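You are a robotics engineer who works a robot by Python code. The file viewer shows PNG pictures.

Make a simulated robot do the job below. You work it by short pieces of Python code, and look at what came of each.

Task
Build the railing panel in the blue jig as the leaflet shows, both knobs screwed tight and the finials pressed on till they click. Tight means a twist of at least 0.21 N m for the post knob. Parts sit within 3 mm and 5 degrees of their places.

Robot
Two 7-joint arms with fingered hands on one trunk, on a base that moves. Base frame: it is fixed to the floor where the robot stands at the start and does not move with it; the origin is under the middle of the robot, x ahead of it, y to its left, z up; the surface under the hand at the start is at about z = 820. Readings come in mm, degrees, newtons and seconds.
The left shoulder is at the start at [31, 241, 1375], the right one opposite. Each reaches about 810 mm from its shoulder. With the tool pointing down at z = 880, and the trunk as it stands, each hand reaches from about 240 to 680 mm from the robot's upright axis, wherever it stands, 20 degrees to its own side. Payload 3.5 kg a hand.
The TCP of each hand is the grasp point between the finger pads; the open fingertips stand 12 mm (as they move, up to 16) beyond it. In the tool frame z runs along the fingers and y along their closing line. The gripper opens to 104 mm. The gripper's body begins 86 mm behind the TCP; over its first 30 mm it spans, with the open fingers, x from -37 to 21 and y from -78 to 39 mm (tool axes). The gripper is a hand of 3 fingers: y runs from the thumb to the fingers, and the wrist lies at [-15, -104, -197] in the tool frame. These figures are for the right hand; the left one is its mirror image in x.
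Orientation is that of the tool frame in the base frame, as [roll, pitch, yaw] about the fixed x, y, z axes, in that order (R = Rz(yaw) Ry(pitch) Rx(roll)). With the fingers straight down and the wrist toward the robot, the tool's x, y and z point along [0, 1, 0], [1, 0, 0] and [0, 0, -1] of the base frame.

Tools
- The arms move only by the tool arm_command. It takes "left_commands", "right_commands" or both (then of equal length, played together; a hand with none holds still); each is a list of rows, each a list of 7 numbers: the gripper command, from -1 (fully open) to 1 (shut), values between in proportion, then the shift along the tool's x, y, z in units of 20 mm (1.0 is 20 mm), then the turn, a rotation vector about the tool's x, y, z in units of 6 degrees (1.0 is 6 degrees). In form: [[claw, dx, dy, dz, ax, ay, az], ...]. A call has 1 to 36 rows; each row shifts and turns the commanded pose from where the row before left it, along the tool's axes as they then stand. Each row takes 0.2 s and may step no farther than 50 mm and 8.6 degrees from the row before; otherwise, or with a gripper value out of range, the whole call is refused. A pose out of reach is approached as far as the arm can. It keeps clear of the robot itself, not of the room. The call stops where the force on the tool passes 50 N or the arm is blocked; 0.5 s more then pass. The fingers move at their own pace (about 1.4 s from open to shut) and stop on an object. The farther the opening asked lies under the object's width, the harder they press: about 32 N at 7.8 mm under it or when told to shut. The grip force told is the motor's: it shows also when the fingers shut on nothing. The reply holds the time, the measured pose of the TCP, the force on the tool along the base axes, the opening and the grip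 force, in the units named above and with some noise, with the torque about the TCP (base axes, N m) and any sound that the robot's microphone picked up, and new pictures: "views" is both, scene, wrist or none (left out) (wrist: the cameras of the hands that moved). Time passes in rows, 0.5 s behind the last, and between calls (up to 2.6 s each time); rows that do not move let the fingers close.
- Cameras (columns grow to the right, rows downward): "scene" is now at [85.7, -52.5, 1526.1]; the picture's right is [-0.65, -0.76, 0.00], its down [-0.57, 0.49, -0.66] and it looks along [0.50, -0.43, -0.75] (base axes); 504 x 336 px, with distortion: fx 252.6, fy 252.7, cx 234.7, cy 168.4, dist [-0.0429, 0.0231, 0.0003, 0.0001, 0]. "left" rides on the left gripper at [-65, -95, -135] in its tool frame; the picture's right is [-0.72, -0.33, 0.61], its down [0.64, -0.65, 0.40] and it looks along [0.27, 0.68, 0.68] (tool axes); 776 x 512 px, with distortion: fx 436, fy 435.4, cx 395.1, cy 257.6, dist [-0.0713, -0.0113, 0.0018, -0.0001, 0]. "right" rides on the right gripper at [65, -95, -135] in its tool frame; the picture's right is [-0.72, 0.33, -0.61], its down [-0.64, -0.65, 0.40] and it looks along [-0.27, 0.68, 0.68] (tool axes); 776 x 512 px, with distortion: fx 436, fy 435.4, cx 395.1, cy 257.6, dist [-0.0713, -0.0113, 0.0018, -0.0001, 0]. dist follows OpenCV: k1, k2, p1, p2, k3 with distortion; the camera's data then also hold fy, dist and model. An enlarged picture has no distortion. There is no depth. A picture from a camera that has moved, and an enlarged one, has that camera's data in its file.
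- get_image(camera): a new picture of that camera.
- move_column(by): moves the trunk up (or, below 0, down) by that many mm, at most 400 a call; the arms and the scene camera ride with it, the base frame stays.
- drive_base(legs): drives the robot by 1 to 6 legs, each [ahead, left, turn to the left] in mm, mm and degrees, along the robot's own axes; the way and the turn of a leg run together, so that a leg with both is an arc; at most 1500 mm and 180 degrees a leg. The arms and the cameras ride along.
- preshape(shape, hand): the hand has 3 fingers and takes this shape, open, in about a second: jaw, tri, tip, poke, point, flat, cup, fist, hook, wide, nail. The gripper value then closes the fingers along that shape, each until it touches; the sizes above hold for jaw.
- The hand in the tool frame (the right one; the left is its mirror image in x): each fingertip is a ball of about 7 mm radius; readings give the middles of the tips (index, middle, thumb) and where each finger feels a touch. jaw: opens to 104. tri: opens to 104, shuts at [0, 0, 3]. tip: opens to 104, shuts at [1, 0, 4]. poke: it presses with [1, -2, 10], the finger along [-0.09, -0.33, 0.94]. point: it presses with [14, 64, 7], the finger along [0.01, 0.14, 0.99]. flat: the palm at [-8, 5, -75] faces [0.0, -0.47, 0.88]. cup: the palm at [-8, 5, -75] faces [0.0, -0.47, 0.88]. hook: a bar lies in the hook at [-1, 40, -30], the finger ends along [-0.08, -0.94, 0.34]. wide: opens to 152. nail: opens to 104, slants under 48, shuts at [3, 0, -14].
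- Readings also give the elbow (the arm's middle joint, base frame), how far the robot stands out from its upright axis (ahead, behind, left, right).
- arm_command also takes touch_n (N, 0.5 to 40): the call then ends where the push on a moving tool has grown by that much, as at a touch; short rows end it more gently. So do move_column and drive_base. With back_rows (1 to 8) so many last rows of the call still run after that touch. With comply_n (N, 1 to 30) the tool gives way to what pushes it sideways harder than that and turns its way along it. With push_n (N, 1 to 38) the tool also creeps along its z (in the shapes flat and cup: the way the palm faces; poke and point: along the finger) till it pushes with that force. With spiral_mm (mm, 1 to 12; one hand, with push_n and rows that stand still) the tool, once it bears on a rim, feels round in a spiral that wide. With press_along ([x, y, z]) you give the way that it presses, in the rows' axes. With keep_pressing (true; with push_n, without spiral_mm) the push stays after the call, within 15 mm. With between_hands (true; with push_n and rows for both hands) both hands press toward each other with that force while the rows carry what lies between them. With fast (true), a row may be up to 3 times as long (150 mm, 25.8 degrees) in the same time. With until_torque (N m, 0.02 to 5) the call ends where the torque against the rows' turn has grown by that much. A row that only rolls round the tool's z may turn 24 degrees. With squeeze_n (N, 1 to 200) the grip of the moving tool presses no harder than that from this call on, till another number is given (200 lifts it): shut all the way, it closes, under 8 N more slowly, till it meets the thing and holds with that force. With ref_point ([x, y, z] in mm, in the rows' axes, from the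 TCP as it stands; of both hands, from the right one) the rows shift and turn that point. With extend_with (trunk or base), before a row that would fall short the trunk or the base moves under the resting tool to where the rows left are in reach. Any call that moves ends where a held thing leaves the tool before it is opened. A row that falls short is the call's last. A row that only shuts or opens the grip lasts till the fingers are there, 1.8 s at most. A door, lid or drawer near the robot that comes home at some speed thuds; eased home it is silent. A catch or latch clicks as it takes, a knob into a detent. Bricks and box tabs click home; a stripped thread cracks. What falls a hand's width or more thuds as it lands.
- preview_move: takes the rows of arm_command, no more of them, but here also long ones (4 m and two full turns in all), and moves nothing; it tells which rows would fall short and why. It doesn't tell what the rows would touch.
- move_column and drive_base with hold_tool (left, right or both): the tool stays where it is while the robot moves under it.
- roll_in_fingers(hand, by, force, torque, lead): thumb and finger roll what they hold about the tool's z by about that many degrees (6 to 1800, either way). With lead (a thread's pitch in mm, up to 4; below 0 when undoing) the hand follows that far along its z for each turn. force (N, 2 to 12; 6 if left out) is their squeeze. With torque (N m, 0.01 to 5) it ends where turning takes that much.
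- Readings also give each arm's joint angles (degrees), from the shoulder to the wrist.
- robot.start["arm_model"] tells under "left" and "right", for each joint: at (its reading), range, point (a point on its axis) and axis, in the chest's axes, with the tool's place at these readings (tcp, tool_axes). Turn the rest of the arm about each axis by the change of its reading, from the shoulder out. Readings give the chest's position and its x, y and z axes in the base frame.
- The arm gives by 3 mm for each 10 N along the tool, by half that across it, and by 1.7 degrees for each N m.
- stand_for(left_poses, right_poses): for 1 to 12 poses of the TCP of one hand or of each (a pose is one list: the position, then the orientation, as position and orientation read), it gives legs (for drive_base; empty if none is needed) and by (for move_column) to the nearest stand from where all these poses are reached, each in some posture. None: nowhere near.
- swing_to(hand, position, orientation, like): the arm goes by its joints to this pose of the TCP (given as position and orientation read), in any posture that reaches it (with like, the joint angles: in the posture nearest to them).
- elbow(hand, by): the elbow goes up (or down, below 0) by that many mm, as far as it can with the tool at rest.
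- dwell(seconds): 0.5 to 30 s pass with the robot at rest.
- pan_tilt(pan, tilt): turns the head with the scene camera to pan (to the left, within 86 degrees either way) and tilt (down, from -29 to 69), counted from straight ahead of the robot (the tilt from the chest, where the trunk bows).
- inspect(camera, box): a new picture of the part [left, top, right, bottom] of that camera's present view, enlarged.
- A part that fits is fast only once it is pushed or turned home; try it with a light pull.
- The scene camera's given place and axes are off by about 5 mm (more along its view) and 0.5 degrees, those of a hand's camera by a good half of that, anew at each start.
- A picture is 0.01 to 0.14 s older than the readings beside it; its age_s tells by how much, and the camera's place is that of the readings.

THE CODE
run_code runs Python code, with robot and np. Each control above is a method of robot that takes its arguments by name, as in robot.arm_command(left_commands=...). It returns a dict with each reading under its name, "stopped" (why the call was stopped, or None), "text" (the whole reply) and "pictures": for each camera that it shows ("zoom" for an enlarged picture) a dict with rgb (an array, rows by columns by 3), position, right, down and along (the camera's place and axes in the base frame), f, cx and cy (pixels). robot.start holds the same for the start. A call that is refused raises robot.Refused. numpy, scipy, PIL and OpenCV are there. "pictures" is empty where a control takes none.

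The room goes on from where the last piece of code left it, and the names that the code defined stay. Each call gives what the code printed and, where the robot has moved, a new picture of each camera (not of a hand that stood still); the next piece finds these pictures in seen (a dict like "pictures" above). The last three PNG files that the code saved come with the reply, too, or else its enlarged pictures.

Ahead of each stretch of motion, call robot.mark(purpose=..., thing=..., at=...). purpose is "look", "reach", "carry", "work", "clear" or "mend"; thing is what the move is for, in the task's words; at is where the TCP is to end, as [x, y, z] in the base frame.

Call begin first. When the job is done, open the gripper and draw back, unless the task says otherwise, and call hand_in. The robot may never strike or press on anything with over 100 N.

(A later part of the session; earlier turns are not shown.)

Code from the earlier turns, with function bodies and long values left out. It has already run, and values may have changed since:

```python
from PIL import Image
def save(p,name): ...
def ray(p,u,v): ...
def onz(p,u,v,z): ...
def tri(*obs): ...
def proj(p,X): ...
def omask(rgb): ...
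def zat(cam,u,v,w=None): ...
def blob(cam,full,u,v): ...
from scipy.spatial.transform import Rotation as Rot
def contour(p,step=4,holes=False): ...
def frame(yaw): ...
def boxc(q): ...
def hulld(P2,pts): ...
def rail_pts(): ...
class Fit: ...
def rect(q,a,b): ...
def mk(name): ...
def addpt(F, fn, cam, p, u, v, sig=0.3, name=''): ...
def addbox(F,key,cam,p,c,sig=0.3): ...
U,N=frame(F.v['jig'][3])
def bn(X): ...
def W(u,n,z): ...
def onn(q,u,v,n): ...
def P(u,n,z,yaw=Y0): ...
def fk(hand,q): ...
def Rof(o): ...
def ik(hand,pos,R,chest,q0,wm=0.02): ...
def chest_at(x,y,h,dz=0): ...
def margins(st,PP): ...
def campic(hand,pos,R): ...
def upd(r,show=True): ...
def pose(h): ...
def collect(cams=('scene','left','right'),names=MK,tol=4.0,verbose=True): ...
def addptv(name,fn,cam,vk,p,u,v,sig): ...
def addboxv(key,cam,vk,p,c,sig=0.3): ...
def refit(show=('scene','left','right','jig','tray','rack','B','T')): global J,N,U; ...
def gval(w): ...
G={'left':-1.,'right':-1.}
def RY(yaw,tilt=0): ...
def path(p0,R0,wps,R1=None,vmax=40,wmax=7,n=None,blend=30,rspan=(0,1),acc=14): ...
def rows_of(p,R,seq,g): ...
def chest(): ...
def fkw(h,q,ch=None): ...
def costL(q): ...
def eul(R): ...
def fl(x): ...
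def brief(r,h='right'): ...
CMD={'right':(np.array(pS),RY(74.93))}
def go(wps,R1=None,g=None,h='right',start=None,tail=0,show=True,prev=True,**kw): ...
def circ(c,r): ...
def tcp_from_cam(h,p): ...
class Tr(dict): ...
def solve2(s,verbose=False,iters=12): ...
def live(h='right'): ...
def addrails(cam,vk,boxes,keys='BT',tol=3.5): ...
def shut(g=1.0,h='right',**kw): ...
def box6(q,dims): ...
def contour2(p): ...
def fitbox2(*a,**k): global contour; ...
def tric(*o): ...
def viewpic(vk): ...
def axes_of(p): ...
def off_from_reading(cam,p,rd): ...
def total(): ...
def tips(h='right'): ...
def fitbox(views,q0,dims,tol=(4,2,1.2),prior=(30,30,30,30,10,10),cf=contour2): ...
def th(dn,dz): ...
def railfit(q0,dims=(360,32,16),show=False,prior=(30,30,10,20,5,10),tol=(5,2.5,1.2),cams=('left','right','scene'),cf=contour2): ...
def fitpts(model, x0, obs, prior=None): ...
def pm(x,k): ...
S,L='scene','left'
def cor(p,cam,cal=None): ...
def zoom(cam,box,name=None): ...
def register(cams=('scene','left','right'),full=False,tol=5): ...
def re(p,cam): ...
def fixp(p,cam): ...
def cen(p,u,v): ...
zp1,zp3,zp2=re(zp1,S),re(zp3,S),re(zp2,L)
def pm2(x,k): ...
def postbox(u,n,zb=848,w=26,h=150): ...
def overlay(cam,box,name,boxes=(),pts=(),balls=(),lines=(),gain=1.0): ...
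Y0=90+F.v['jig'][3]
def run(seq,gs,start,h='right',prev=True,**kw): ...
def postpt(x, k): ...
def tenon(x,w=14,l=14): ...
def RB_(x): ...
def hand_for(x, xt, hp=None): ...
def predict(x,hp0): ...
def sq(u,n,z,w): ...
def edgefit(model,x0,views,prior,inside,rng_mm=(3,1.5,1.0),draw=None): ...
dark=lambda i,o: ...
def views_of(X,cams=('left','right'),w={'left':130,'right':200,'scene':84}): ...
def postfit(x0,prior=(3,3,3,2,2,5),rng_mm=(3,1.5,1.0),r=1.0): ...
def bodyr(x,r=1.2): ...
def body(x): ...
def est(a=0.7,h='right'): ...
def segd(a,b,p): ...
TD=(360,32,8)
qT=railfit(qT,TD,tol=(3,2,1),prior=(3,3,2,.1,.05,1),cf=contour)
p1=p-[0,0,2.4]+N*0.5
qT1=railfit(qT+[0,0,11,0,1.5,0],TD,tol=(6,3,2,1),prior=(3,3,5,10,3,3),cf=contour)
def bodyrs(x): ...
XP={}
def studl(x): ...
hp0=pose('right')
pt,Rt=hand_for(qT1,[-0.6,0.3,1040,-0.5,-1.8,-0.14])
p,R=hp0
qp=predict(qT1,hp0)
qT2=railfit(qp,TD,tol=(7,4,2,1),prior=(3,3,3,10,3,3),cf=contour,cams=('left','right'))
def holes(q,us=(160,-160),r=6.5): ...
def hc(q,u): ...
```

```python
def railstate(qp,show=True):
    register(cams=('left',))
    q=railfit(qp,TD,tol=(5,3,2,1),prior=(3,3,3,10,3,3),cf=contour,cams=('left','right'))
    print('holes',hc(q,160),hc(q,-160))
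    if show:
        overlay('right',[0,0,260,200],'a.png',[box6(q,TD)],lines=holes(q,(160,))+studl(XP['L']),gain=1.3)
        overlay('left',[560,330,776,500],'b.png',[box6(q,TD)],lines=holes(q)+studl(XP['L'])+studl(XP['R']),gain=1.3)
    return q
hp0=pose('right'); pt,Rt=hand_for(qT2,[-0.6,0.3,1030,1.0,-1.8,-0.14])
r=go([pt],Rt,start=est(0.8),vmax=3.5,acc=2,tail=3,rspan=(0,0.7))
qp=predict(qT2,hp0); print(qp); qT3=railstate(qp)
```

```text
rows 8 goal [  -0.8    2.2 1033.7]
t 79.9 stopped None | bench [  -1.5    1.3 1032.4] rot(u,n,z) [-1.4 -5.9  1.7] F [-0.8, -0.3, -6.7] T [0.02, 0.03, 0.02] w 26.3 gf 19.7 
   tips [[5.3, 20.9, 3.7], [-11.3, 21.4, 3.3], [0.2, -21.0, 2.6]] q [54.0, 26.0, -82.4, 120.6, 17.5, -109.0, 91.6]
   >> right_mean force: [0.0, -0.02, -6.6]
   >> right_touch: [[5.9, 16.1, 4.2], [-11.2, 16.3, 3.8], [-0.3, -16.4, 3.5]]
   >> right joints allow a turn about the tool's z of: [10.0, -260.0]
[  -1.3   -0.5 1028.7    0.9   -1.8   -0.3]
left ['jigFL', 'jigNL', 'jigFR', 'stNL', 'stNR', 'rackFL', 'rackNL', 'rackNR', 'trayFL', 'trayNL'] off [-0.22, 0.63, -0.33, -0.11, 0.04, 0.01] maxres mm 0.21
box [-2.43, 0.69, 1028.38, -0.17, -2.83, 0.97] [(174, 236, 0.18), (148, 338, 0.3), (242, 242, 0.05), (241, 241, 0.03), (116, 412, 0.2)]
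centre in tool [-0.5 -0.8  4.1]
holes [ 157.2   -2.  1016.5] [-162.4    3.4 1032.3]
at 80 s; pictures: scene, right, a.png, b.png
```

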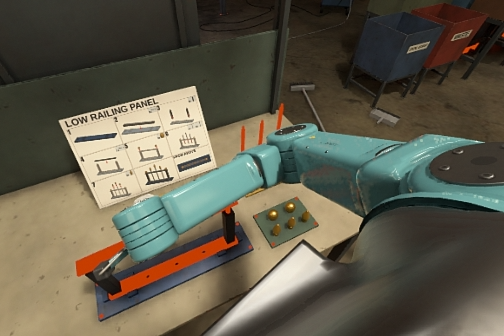

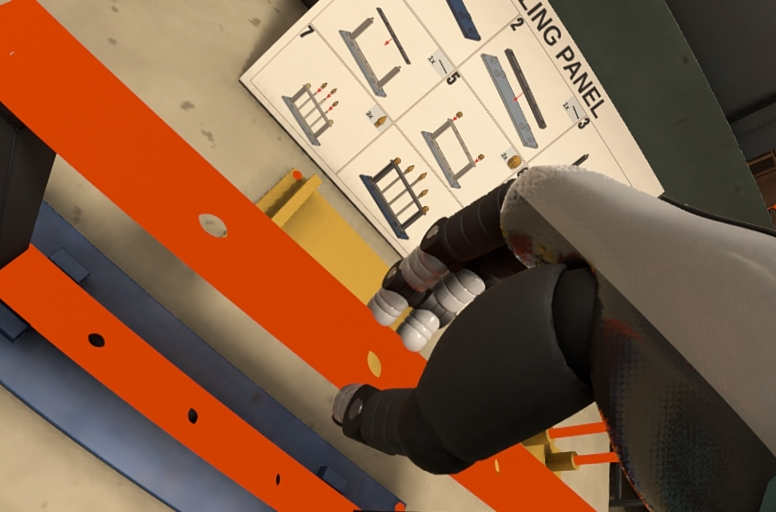

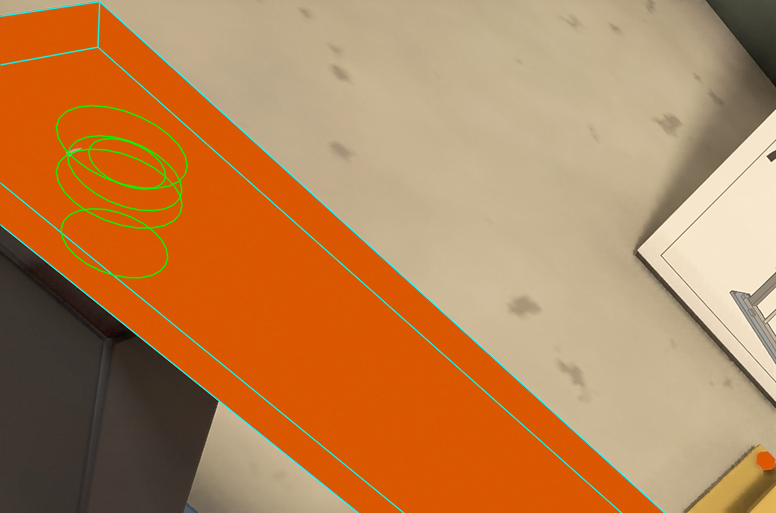

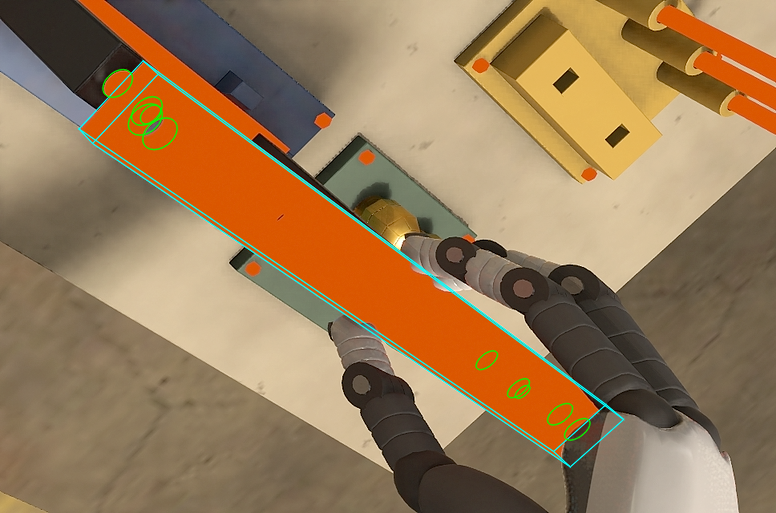

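```python
r=upd(robot.dwell(seconds=0.8),False); brief(r)
qT3=railstate(qT3)
```

```text
t 80.7 stopped None | bench [  -1.6    1.5 1032.5] rot(u,n,z) [-1.4 -5.9  1.7] F [-0.2, 1.3, -6.9] T [0.02, -0.02, -0.01] w 26.3 gf 19.8 
   tips [[5.3, 20.9, 3.7], [-11.3, 21.4, 3.3], [0.2, -21.0, 2.6]] q [54.0, 26.0, -82.4, 120.6, 17.5, -109.0, 91.6]
   >> right_mean force: [0.02, 0.11, -7.18]
   >> right_touch: [[5.6, 16.1, 3.8], [-11.4, 16.0, 3.9], [0.5, -16.3, 2.3]]
left ['jigFL', 'jigNL', 'jigFR', 'stNL', 'stNR', 'rackFL', 'rackNL', 'rackNR', 'trayFL', 'trayNL'] off [-0.19, 0.52, -0.32, -0.11, 0.05, 0.01] maxres mm 0.21
box [-2.62, 0.75, 1028.58, -0.03, -2.84, 0.98] [(174, 236, 0.18), (141, 331, 0.24), (245, 245, 0.05), (243, 243, 0.03), (116, 412, 0.21)]
centre in tool [-0.6 -0.8  4. ]
holes [ 157.    -2.  1016.7] [-162.6    3.5 1032.5]
at 81 s; pictures: scene, a.png, b.png
```

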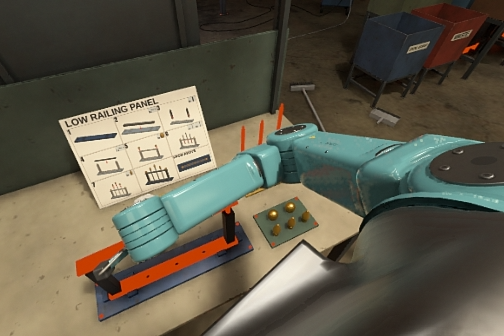

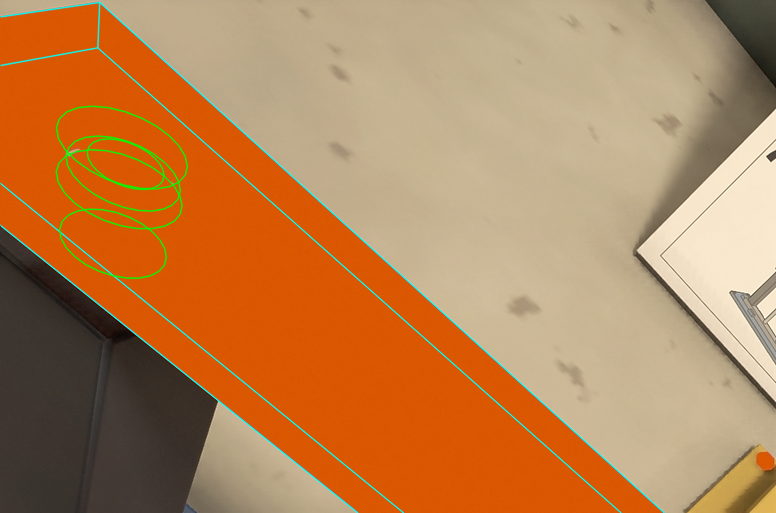

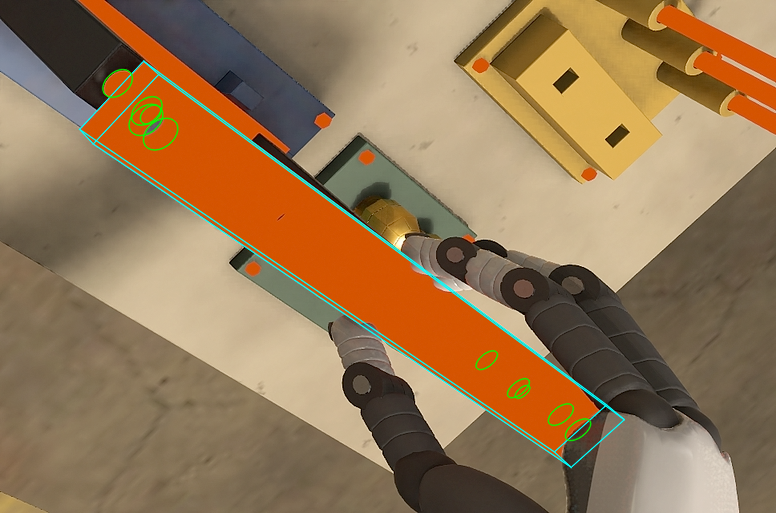

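```python
hp0=pose('right'); pt,Rt=hand_for(qT3,[-0.6,0.3,1028.6,0,-2.84,-0.14])
robot.mark(purpose='work',thing='top rail',at=fl(pt-[0,0,24]))
seq=path(*hp0,[pt],Rt,n=3,vmax=3,acc=2)+[(pt-[0,0,d],Rt) for d in (0,1,2.5,4.5,6,6,6)]
r=run(seq,1.0,hp0,prev=False)
qp=predict(qT3,hp0); print(qp); qT4=railstate(qp)
```

```text
rows 10 goal [   0.4    1.  1026.5]
t 82.8 stopped None | bench [   2.3    2.1 1027.1] rot(u,n,z) [-1.2 -5.9  0.8] F [0.1, -0.4, -6.9] T [0.01, 0.02, 0.02] w 25.2 gf 20.0 
   tips [[6.2, 20.6, 4.7], [-11.3, 20.4, 4.2], [0.2, -21.0, 2.6]] q [54.4, 25.2, -83.4, 119.5, 17.7, -109.1, 93.2]
   >> right_mean force: [-0.15, -0.01, -6.74]
   >> right_touch: [[5.4, 15.2, 4.3], [-11.1, 16.0, 4.2], [0.6, -15.6, 3.5]]
   >> right joints allow a turn about the tool's z of: [10.0, -260.0]
[   1.3    1.4 1023.2    0.1   -2.8    0.1]
left ['jigFL', 'jigNL', 'jigFR', 'stNL', 'stNR', 'rackFL', 'rackNL', 'rackNR', 'trayFL', 'trayNL'] off [-0.16, 0.61, -0.35, -0.11, 0.05, 0.0] maxres mm 0.2
box [1.15, 0.14, 1024.47, 0.51, -3.02, -0.51] [(172, 222, 0.16), (122, 316, 0.29), (243, 243, 0.1), (241, 241, 0.03), (118, 395, 0.21)]
centre in tool [-0.8 -2.   2.7]
holes [ 160.7    1.5 1012.1] [-158.8   -1.3 1028.9]
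at 83 s; pictures: scene, right, a.png, b.png
```

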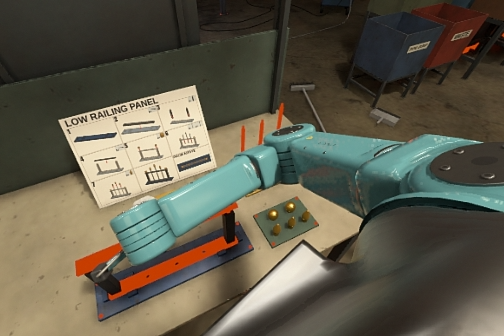

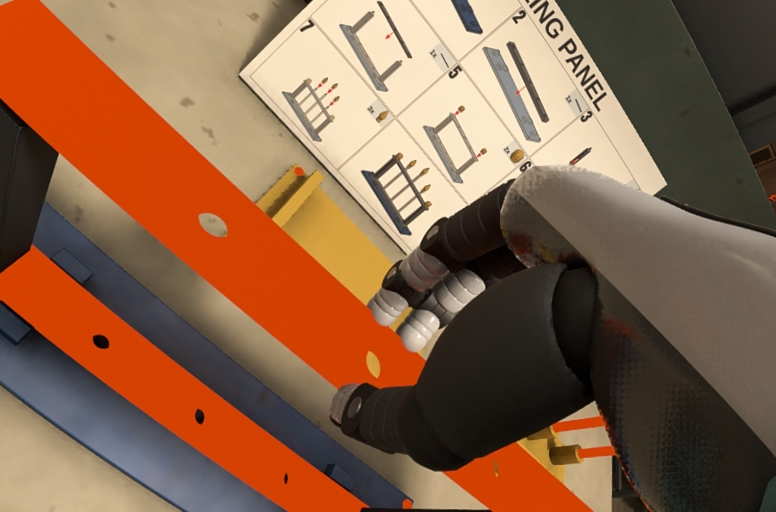

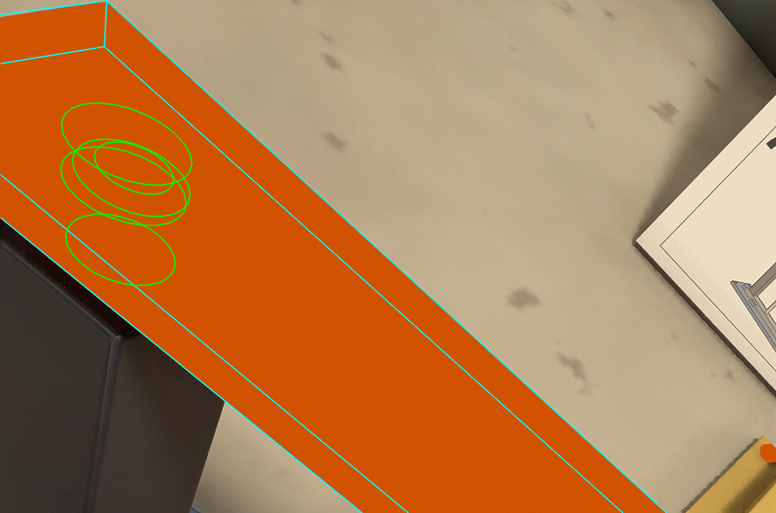

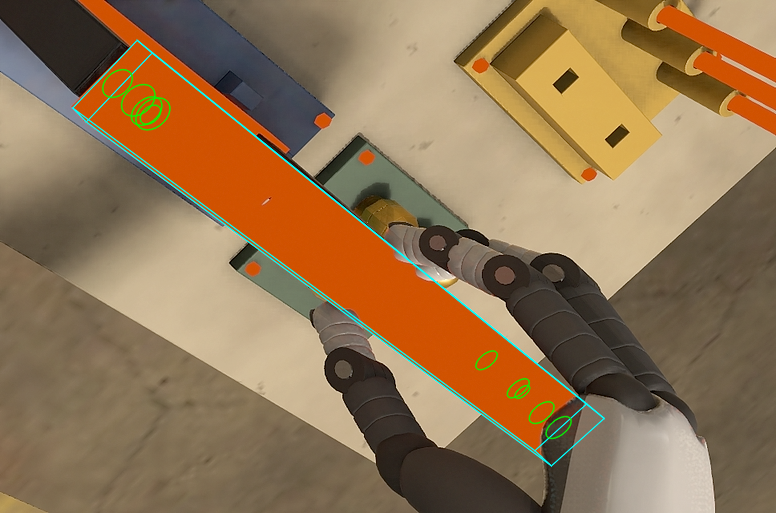

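```python
hp0=pose('right'); pt,Rt=hand_for(qT4,[0.5,0.5,1015.5,0.3,-0.6,-0.3])
r=go([pt],Rt,start=hp0,vmax=2,acc=1.5,wmax=0.5,tail=2,prev=False,touch_n=5)
qp=predict(qT4,hp0); print(qp); qT5=railstate(qp)
overlay('scene',[200,185,260,235],'c.png',[box6(qT5,TD)],lines=studl(XP['R']),gain=1.5);
```

```text
rows 9 goal [   1.5    2.4 1018.2]
t 84.8 stopped None | bench [   1.2    0.8 1018.6] rot(u,n,z) [-1.5 -3.5  0.8] F [0.4, 0.5, -7.5] T [-0.02, 0.01, 0.0] w 25.2 gf 19.8 
   tips [[6.2, 20.6, 4.7], [-11.3, 20.4, 4.2], [0.2, -21.0, 2.6]] q [52.8, 27.0, -83.6, 120.1, 15.7, -105.8, 94.3]
   >> right_mean force: [0.17, 0.15, -6.71]
   >> right_touch: [[6.0, 16.8, 4.2], [-10.7, 16.2, 3.9], [0.4, -15.5, 3.1]]
   >> right joints allow a turn about the tool's z of: [70.0, -260.0]
[   0.2   -1.1 1015.9    0.3   -0.6   -0.5]
left ['jigFL', 'jigNL', 'jigFR', 'stNL', 'stNR', 'rackFL', 'rackNL', 'rackNR', 'trayFL', 'trayNL'] off [-0.25, 0.55, -0.37, -0.11, 0.04, 0.01] maxres mm 0.2
box [1.16, 0.06, 1013.99, -1.95, -2.18, -0.49] [(161, 200, 0.18), (98, 303, 0.26), (211, 237, 0.04), (244, 244, 0.03), (121, 378, 0.18)]
centre in tool [ 0.2 -0.9  4.6]
holes [ 160.9    1.6 1003.9] [-158.9   -1.2 1016.1]
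at 85 s; pictures: scene, right, a.png, b.png, c.png
```

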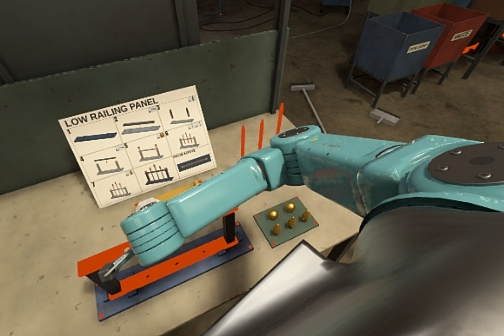

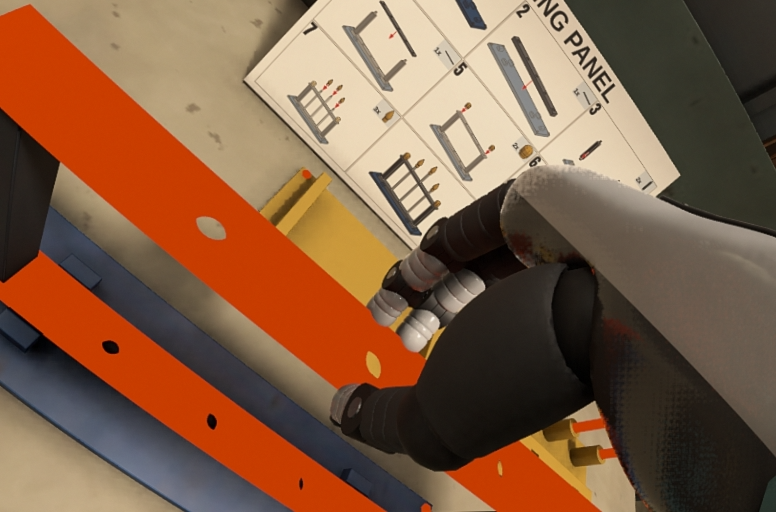

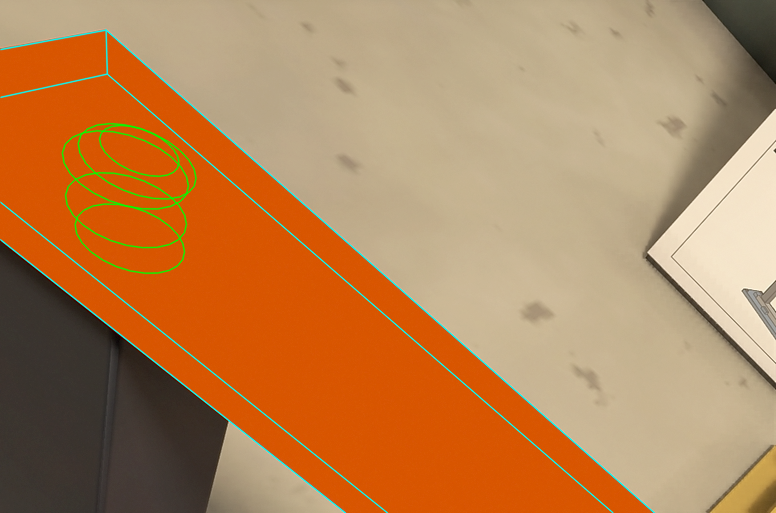

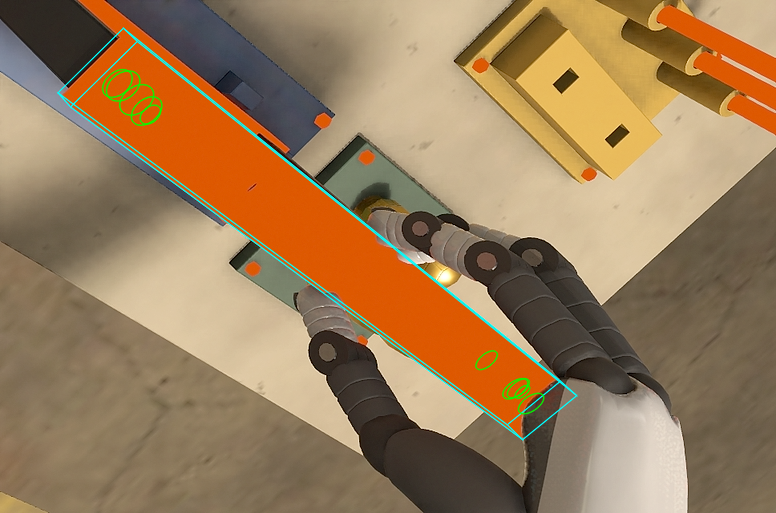

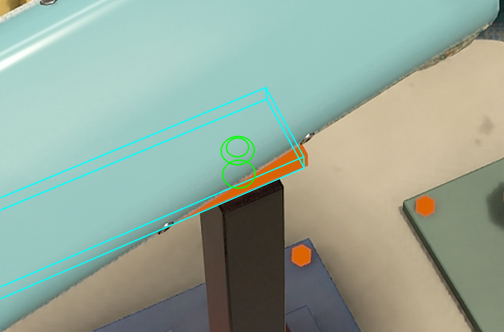

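```python
hp0=pose('right'); p,R=hp0; R1=Rot.from_euler('z',0.3,degrees=True).as_matrix()@R
p1=p-U*1.3+N*0.6
seq=[(p*.5+p1*.5,R1),(p1,R1),(p1-[0,0,1],R1),(p1-[0,0,2.5],R1),(p1-[0,0,4],R1),(p1-[0,0,4],R1),(p1-[0,0,4],R1)]
r=run(seq,1.0,hp0,prev=False)
qp=predict(qT5,hp0); print(qp); qT6=railstate(qp)
overlay('scene',[200,185,260,235],'c.png',[box6(qT6,TD)],lines=studl(XP['R']),gain=1.5);
```

```text
rows 7 goal [  -0.1    1.4 1014.6]
t 86.3 stopped None | bench [   0.3    0.9 1014.1] rot(u,n,z) [-1.5 -3.3  1.2] F [0.1, 1.0, -7.1] T [0.02, 0.02, -0.02] w 25.4 gf 20.4 
   tips [[6.5, 20.7, 4.1], [-12.6, 19.7, 4.1], [0.2, -21.0, 2.6]] q [52.5, 27.5, -83.8, 119.9, 15.4, -104.8, 94.0]
   >> right_mean force: [-0.31, 0.53, -6.41]
   >> right_touch: [[6.4, 15.9, 3.3], [-11.3, 16.1, 4.0], [-0.7, -15.2, 3.4]]
   >> right joints allow a turn about the tool's z of: [70.0, -260.0]
[   0.2    0.1 1009.5   -1.9   -2.     0. ]
left ['jigFL', 'jigNL', 'jigFR', 'stNL', 'stNR', 'rackFL', 'rackNL', 'rackNR', 'trayFL', 'trayNL'] off [-0.25, 0.6, -0.26, -0.11, 0.05, 0.01] maxres mm 0.21
box [0.73, 0.74, 1008.87, -2.26, -0.66, -0.18] [(153, 186, 0.16), (72, 280, 0.29), (248, 248, 0.05), (242, 275, 0.03), (115, 362, 0.21)]
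centre in tool [ 0.7 -0.3  5.2]
holes [ 160.7    1.4 1003. ] [-159.3    0.4 1006.7]
at 86 s; pictures: scene, right, a.png, b.png, c.png
```

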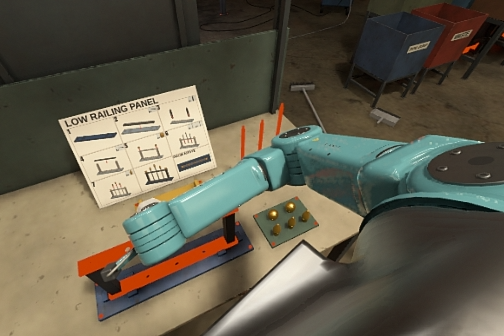

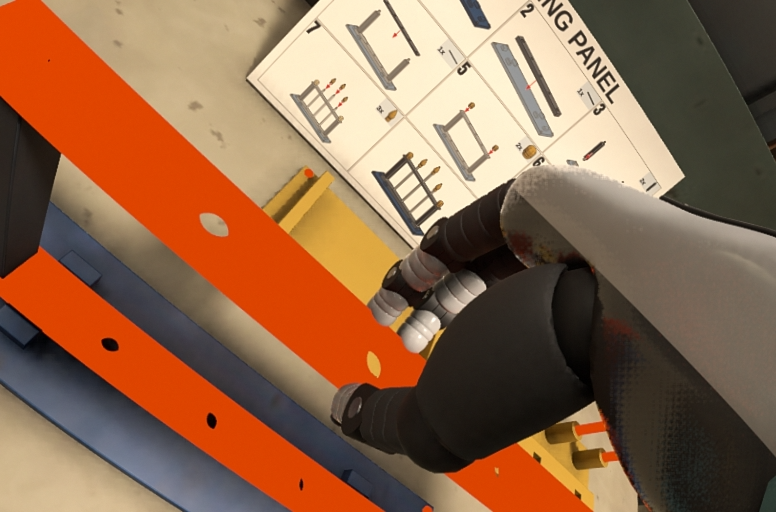

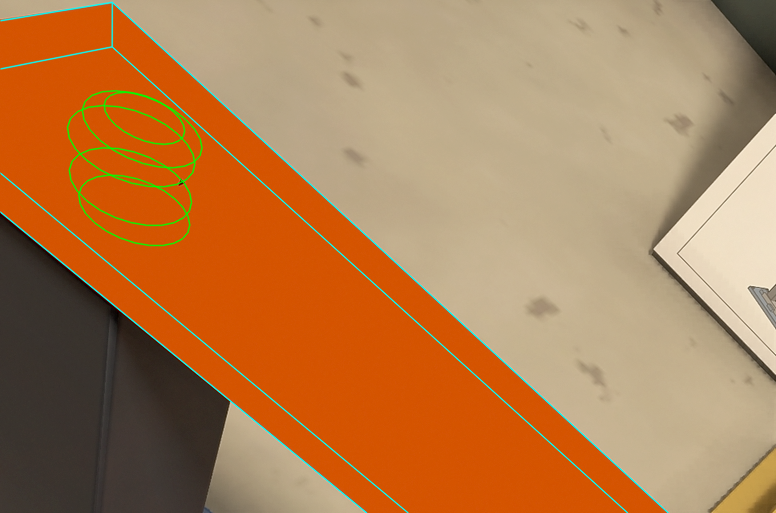

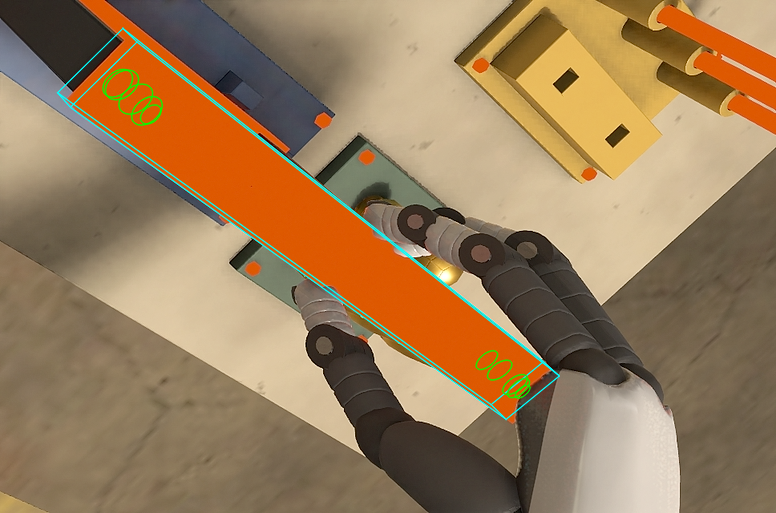

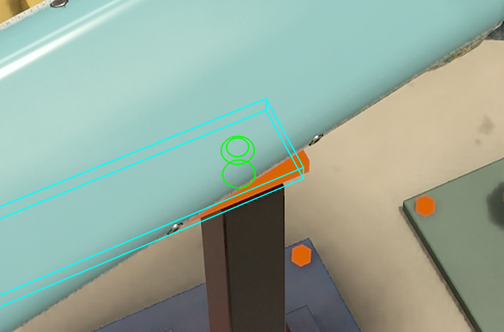

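```python
hp0=pose('right'); p,R=hp0; R1=Rot.from_rotvec(N*np.radians(0.7)).as_matrix()@R
r=run([(p-[0,0,d]-U*0.2,R1) for d in (2,4.5,7,9,10.5,10.5)],1.0,hp0,prev=False,touch_n=12)
qT7=railstate([0,0.4,1004.2,0,0,-0.14],show=False)
overlay('left',[560,330,776,500],'a.png',[box6(qT7,TD)],gain=1.3)
register(cams=('scene',))
zk1=zoom('scene',[245,190,329,246],'b.png'); zk2=zoom('scene',[262,196,304,224],'c.png')
```

```text
rows 6 goal [   0.1    0.9 1003.6]
t 88.0 stopped None | bench [  -0.2    0.9 1007.2] rot(u,n,z) [-1.5 -2.8  0.9] F [0.9, -0.7, 1.6] T [0.01, 0.0, 0.01] w 25.7 gf 20.2 
   tips [[6.5, 20.7, 4.1], [-11.8, 21.7, 3.8], [1.0, -19.6, 2.8]] q [51.5, 27.8, -84.1, 119.3, 14.2, -103.2, 94.5]
   >> right_touch: [[5.9, 16.3, 3.5], [-12.5, 15.7, 4.4], [0.2, -16.3, 3.2]]
   >> right joints allow a turn about the tool's z of: [70.0, -260.0]
left ['jigFL', 'jigNL', 'jigFR', 'stNL', 'stNR', 'rackFL', 'rackNL', 'rackNR', 'trayFL', 'trayNL', 'trayNR'] off [-0.34, 0.52, -0.6, -0.15, 0.09, 0.02] maxres mm 0.74
box [-0.77, 0.69, 1003.51, -0.27, 0.13, -0.19] [(142, 175, 0.14), (113, 289, 0.47), (252, 252, 0.07), (242, 274, 0.03), (114, 316, 0.2)]
centre in tool [-0.4 -0.3  3.7]
holes [159.2   1.2 999.9] [-160.8    0.2  999.2]
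scene ['jigNL', 'jigNR', 'trayNL'] off [0.02, 0.0, 0.06, 0.0, -0.0, -0.0] maxres mm 0.1
at 88 s; pictures: scene, right, a.png, b.png, c.png
```

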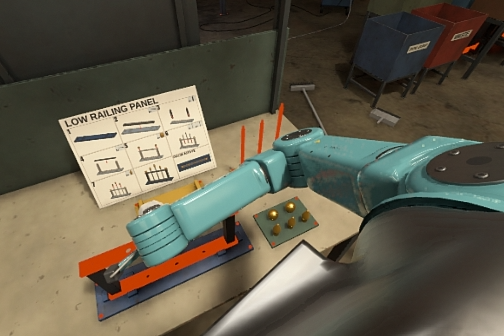

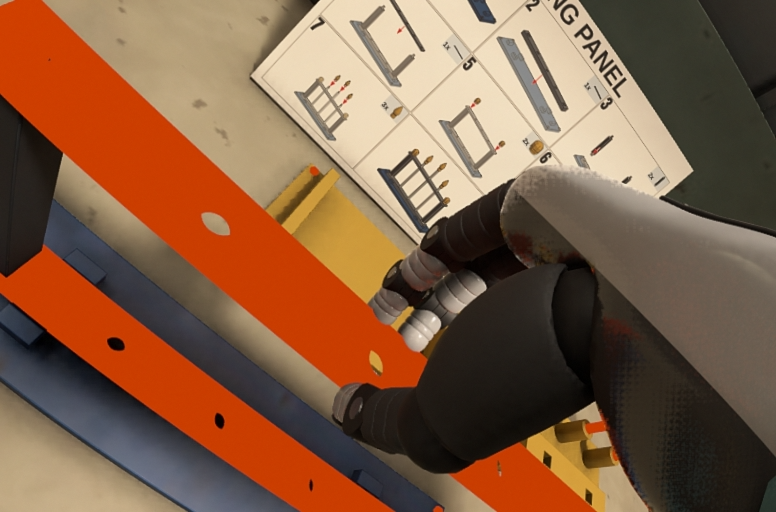

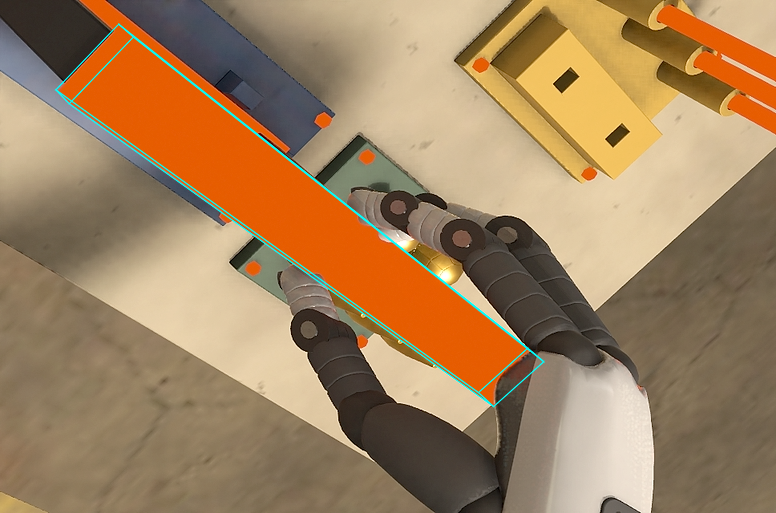

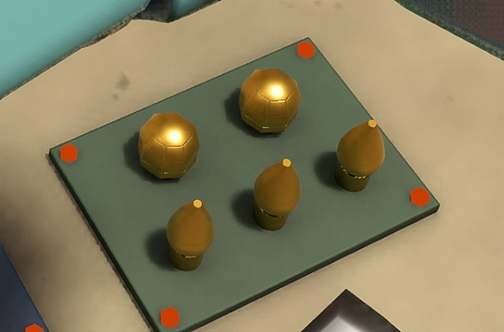

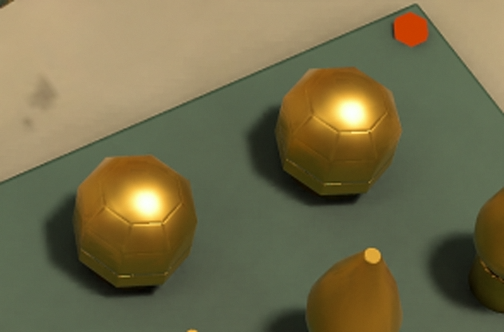

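```python
import os,glob
fs=sorted(glob.glob('*_zoom.png')); print(len(fs),fs[:3],fs[-3:])
im=Image.open('357_zoom.png'); print(im.info)
def crop(p,box,s=4,gain=1.4):
    l,t,r_,b=box; q=dict(p); q['rgb']=np.array(Image.fromarray(np.clip(255*(p['rgb'][t:b,l:r_]/255.)**(1/gain),0,255).astype(np.uint8)).resize(((r_-l)*s,(b-t)*s),Image.BICUBIC))
    q['f']=p['f']*s; q['cx']=(p['cx']-l+.5)*s-.5; q['cy']=(p['cy']-t+.5)*s-.5; return q
ck=crop(zp2,(70,384,262,512)); save(ck,'a.png')
ck2=crop(zk2,(40,130,232,310),3); save(ck2,'b.png')
```

```text
0 [] []
Traceback (most recent call last):
  File "code81", line 4, in <module>
    im=Image.open('357_zoom.png'); print(im.info)
FileNotFoundError: [Errno 2] No such file or directory: '357_zoom.png'
at 88 s; pictures: none, as the robot has not moved
```

```python
def crop(p,box,s=4,gain=1.4):
    l,t,r_,b=box; q=dict(p); q['rgb']=np.array(Image.fromarray(np.clip(255*(p['rgb'][t:b,l:r_]/255.)**(1/gain),0,255).astype(np.uint8)).resize(((r_-l)*s,(b-t)*s),Image.BICUBIC))
    q['f']=p['f']*s; q['cx']=(p['cx']-l+.5)*s-.5; q['cy']=(p['cy']-t+.5)*s-.5; return q
ck=crop(zp2,(70,384,262,512)); save(ck,'a.png')
ck2=crop(zk2,(40,130,232,310),3); save(ck2,'b.png')
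zk3=zoom('left',[635,400,715,460],'c.png')
```

```text
at 88 s; pictures: a.png, b.png, c.png
```

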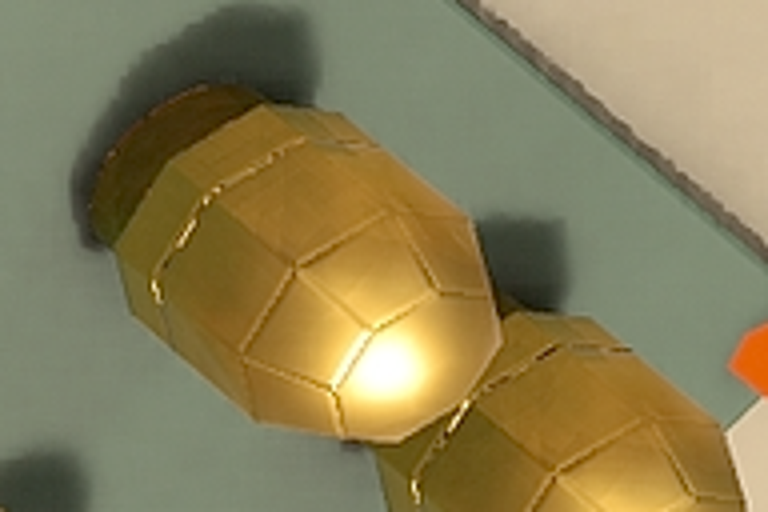

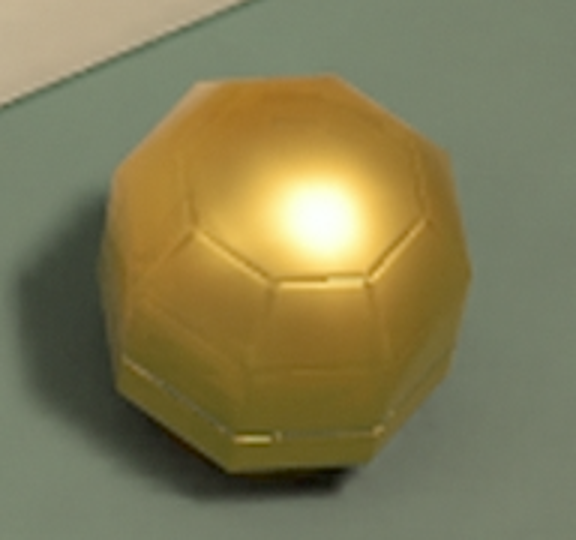

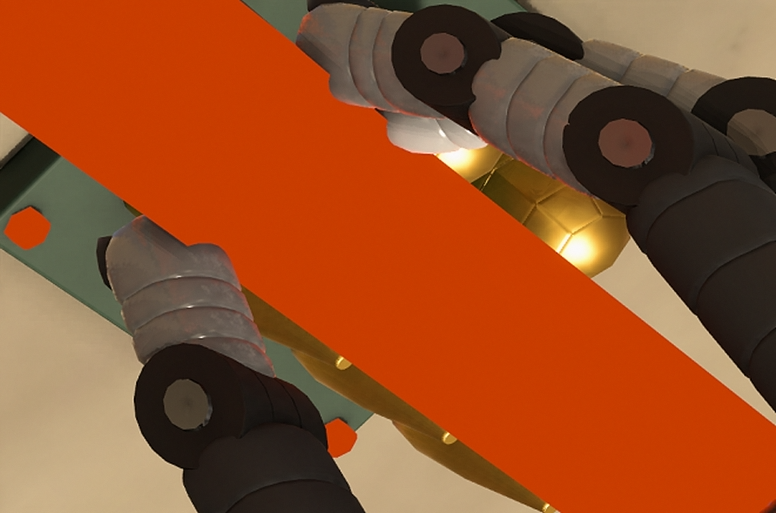

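```python
def km(x,k):
    ring,j=k; a=np.radians(x[2]+45*j); r_=x[3+2*ring]; z=x[4+2*ring]
    return W(x[0]+r_*np.cos(a),x[1]+r_*np.sin(a),z)
obs=[(L,ck,(i,j),*uv) for i,row in enumerate([[(262,103),(172,160),(115,248)],[(306,141),(208,199),(155,285)],[(388,207),(296,267),(244,355)],[(440,294),(372,328),(335,388)]]) for j,uv in zip((1,0,-1),row)]
obs+=[(L,ck,(2,2),474,217),(L,ck,(2,-2),255,422)]
obs+=[(S,ck2,(3,-1),275,283),(S,ck2,(2,-1),247,375),(S,ck2,(1,-1),236,440),(S,ck2,(0,-1),228,474),(S,ck2,(3,-2),369,280),(S,ck2,(2,-2),390,367),(S,ck2,(1,-2),383,432),(S,ck2,(0,-2),370,467),(S,ck2,(3,0),195,230),(S,ck2,(3,-3),428,218),(S,ck2,(1,0),124,362),(S,ck2,(2,-3),470,272)]
KN=fitpts(km,[-320,13,0,16,840,18,845,18,860,10,868],obs)
q=cor(zk2,S); print('knob2 top',bn(onz(q,339,109,KN[10])),'knob1',bn(onz(q,134,203,KN[10])))
q=cor(zk1,S)
for a,b in [((197,203),(343,363)),((287,163),(449,438)),((372,124),(548,509))]: print('finial tip',tric((S,zk1,*a),(L,zk3,*b)))
def kring(u,n,dz=0,a0=0): return [[W(u+KN[3+2*i]*np.cos(np.radians(a0+45*j)),n+KN[3+2*i]*np.sin(np.radians(a0+45*j)),KN[4+2*i]+dz) for j in range(9)] for i in range(4)]
overlay('scene',[262,196,304,224],'a.png',lines=kring(KN[0],KN[1],0,KN[2])+kring(KN[0]-62,KN[1],0,KN[2]));
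```

```text
[-318.59, 16.06, -0.22, 16.08, 836.77, 16.16, 842.42, 15.94, 853.31, 10.87, 860.28] res [0.1, 0.1, -0.4, 0.1, -0.1, 0.1, 0.1, -0.3, 0.3, -0.3, 0.1, 0.0, 0.4, 0.3, 0.0, 0.0, -0.4, 0.1, -0.2, -0.4, 0.1, 0.2, -0.1, 0.3, -0.4, -0.0, 0.2, -0.0, -0.2, 0.1, 0.3, -0.0, 0.1, 0.1, 0.2, -0.1, 0.0, -0.1, 0.1, -0.0, -0.5, 0.1, -0.0, -0.1, -0.0, -0.1, -0.3, -0.2, -0.1, -0.3, 0.2, 0.2]
knob2 top [-379.2   14.4  860.3] knob1 [-315.    13.4  860.3]
finial tip (array([-298. ,  -36.3,  883.8]), [0.3, 0.3])
finial tip (array([-350.3,  -36.6,  883.4]), [0.2, 0.2])
finial tip (array([-401.7,  -36.7,  883.6]), [0.2, 0.2])
at 88 s; pictures: a.png
```

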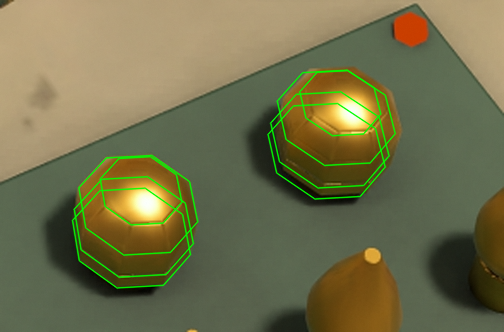

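```python
p,R=CMD['right']
robot.mark(purpose='clear',thing='top rail',at=fl(pose('right')[0]+[0,0,110]))
r=run([(p+[0,0,3],R),(p+[0,0,4],R),(p+[0,0,7],R)],gval(50),(p,R),prev=False)
r=upd(robot.move_column(by=110),False); brief(r); print(r['chest position'],r['chest axes'],bn(r['left_position']))
robot.mark(purpose='reach',thing='post knob',at=fl(W(-318.6,16,850.5)))
r=upd(robot.preshape(shape='tip',hand='right'),False); brief(r); G['right']=-1
```

```text
rows 3 goal [   0.1    0.9 1010.6]
t 89.1 stopped None | bench [  -0.4    1.3 1011.6] rot(u,n,z) [-1.5 -2.8  1. ] F [0.0, -1.2, -0.1] T [-0.03, 0.01, 0.0] w 46.6 gf 0.0 
   tips [[6.2, 32.3, 4.3], [-11.8, 32.3, 5.0], [0.0, -31.9, 3.0]] q [51.7, 27.8, -83.7, 120.0, 14.6, -104.0, 94.3]
   >> right joints allow a turn about the tool's z of: [70.0, -260.0]
t 91.1 stopped None | bench [   0.1    1.9 1120. ] rot(u,n,z) [-1.5 -2.8  1.1] F [0.3, 0.3, 0.3] T [0.04, 0.01, 0.0] w 49.5 gf 0.1 
   tips [[6.0, 31.5, 3.8], [-11.0, 32.5, 4.6], [0.4, -33.9, 3.3]] q [23.4, 17.5, -53.6, 118.2, -7.7, -104.5, 63.5]
[49.8, -69.7, 1485.0] [[1.0, 0.001, -0.008], [-0.001, 1.0, 0.0], [0.008, 0.0, 1.0]] [ 420.2  -21.5 1246.3]
t 92.0 stopped None | bench [  -0.1    1.6 1120.5] rot(u,n,z) [-1.5 -2.9  1.1] F [-0.8, 0.6, -0.4] T [-0.01, 0.01, 0.0] w 94.1 gf 0.0 
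   tips [[-0.4, 58.9, 2.3], [-9.2, -4.4, -45.1], [0.0, -59.0, 2.1]] q [23.5, 17.5, -53.7, 118.2, -7.7, -104.5, 63.6]
at 92 s; pictures: scene, right, left
```

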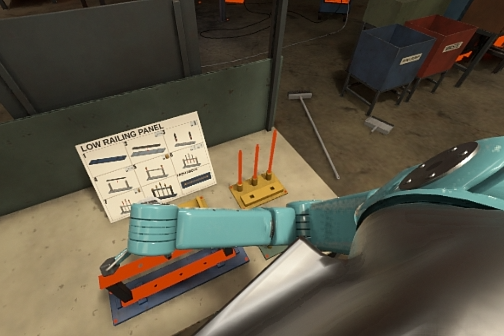

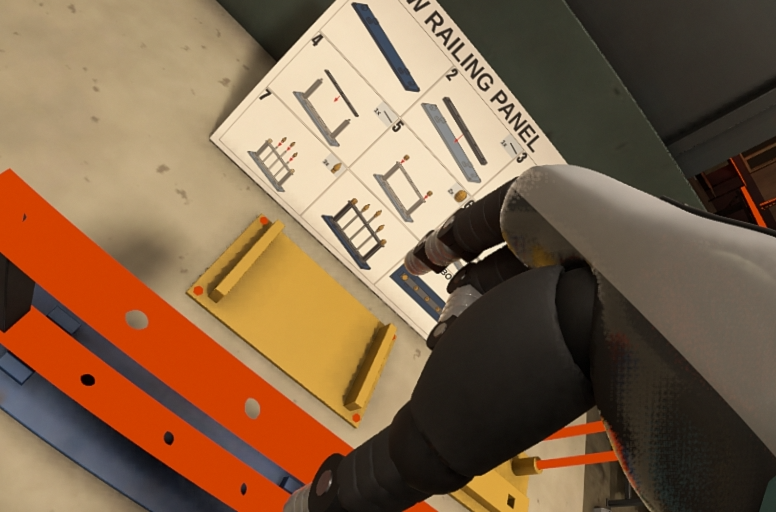

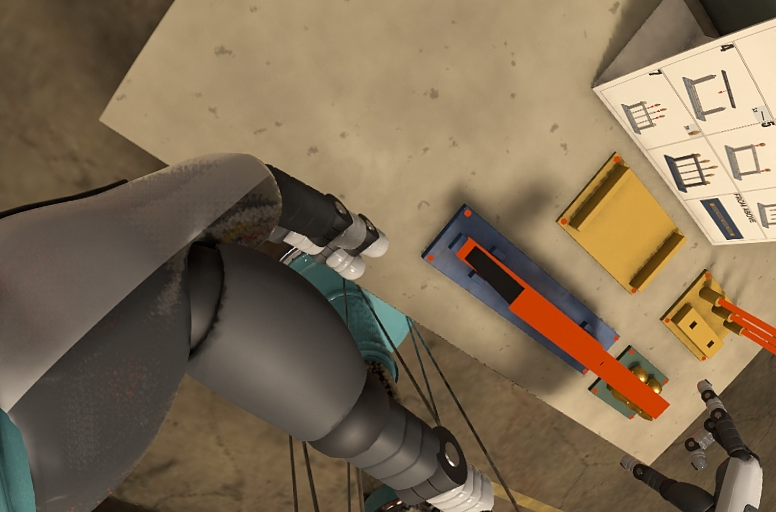

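```python
register()
qT8=railfit([-0.6,0.5,1004,0,0,-0.14],TD,tol=(3,2,1),prior=(3,3,1,.5,.2,3),cf=contour)
print('holes',hc(qT8,160),hc(qT8,-160))
for nm in 'LR':
    x0=XP[nm]; vw=views_of([postpt(x0,(0,0,20)),postpt(x0,(0,0,115))],cams=('left','scene','right'))
    XP[nm]=edgefit(bodyrs,x0,vw,(.5,.5,.2,1,1,1),dark,(2.5,1.5,1)); print(nm,'stud top',bn(postpt(XP[nm],(0,0,168))))
KR=RY(Y0+22.5,0); pg=W(-318.6,16,850.8)
p,R=pose('right')
r=go([W(-300,16,1100),pg+[0,0,60],pg],KR,g=gval(43),start=(p,R),vmax=44,acc=10,blend=[70,30],tail=2,rspan=(0,0.7))
register(cams=('right',))
zq1=overlay('right',[270,240,490,470],'a.png',lines=kring(KN[0],KN[1]),balls=[(t,7) for t in tips()],gain=1.3)
zq2=overlay('right',[0,0,776,512],'b.png',lines=kring(-381.8,16),gain=1.3)
```

```text
scene ['jigNL'] off [-0.01, -0.0, -0.0, -0.0, -0.0, 0.0] maxres mm 0.0
left ['jigFL', 'jigNL', 'jigFR', 'jigNR', 'stNL', 'stNR', 'rackFL', 'rackNL', 'rackNR', 'trayFL', 'trayNL', 'trayFR', 'trayNR'] off [-0.63, -0.36, 0.02, -0.05, 0.08, -0.03] maxres mm 0.26
right ['stNL', 'stNR'] off [0.44, 0.1, -0.15, -0.04, 0.05, 0.02] maxres mm 0.1
box [-1.63, 0.98, 1004.19, 0.06, 0.03, -0.21] [(173, 173, 0.11), (95, 338, 0.15), (141, 141, 0.09), (287, 494, 0.13), (189, 344, 0.14), (119, 237, 0.22)]
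centre in tool [  4.4  -3.7 116.2]
holes [ 158.4    1.6 1000.3] [-161.6    0.4 1000.1]
fit [159.4, 0.78, 850.29, -0.01, -0.01, -0.38] sd [0.1, 0.08, 0.17, 0.06, 0.09, 0.23] [(92, 0.02), (87, 0.01), (32, 0.09), (32, 0.14), (32, 0.09), (12, 0.27)]
L stud top [ 159.4    0.7 1018.3]
fit [-160.73, 0.04, 850.06, -0.07, 0.1, 0.37] sd [0.17, 0.22, 0.2, 0.94, 0.67, 0.73] [(1, 1.2), (13, 0.02), (14, 0.03)]
R stud top [-161.    -0.2 1018.1]
rows 19 goal [-318.6   16.   850.8]
t 96.1 stopped None | bench [-319.    15.2  849.4] rot(u,n,z) [ 0.2 -0.  22.2] F [-0.9, -0.5, 0.0] T [0.04, 0.0, -0.01] w 41.9 gf 0.1 
   tips [[-0.2, 28.3, 3.3], [-9.1, -4.2, -46.3], [-0.2, -29.8, 2.4]] q [2.3, 48.5, -48.0, 65.9, 14.7, -5.1, 43.2]
   >> right_mean force: [0.39, -0.09, -0.24]
   >> right joints allow a turn about the tool's z of: [150.0, -60.0]
right ['jigFR', 'jigNR', 'stNR', 'rackNR', 'trayFL', 'trayNL'] off [0.01, -1.29, 0.19, 0.06, -0.02, -0.04] maxres mm 0.07
at 96 s; pictures: scene, right, a.png, b.png
```

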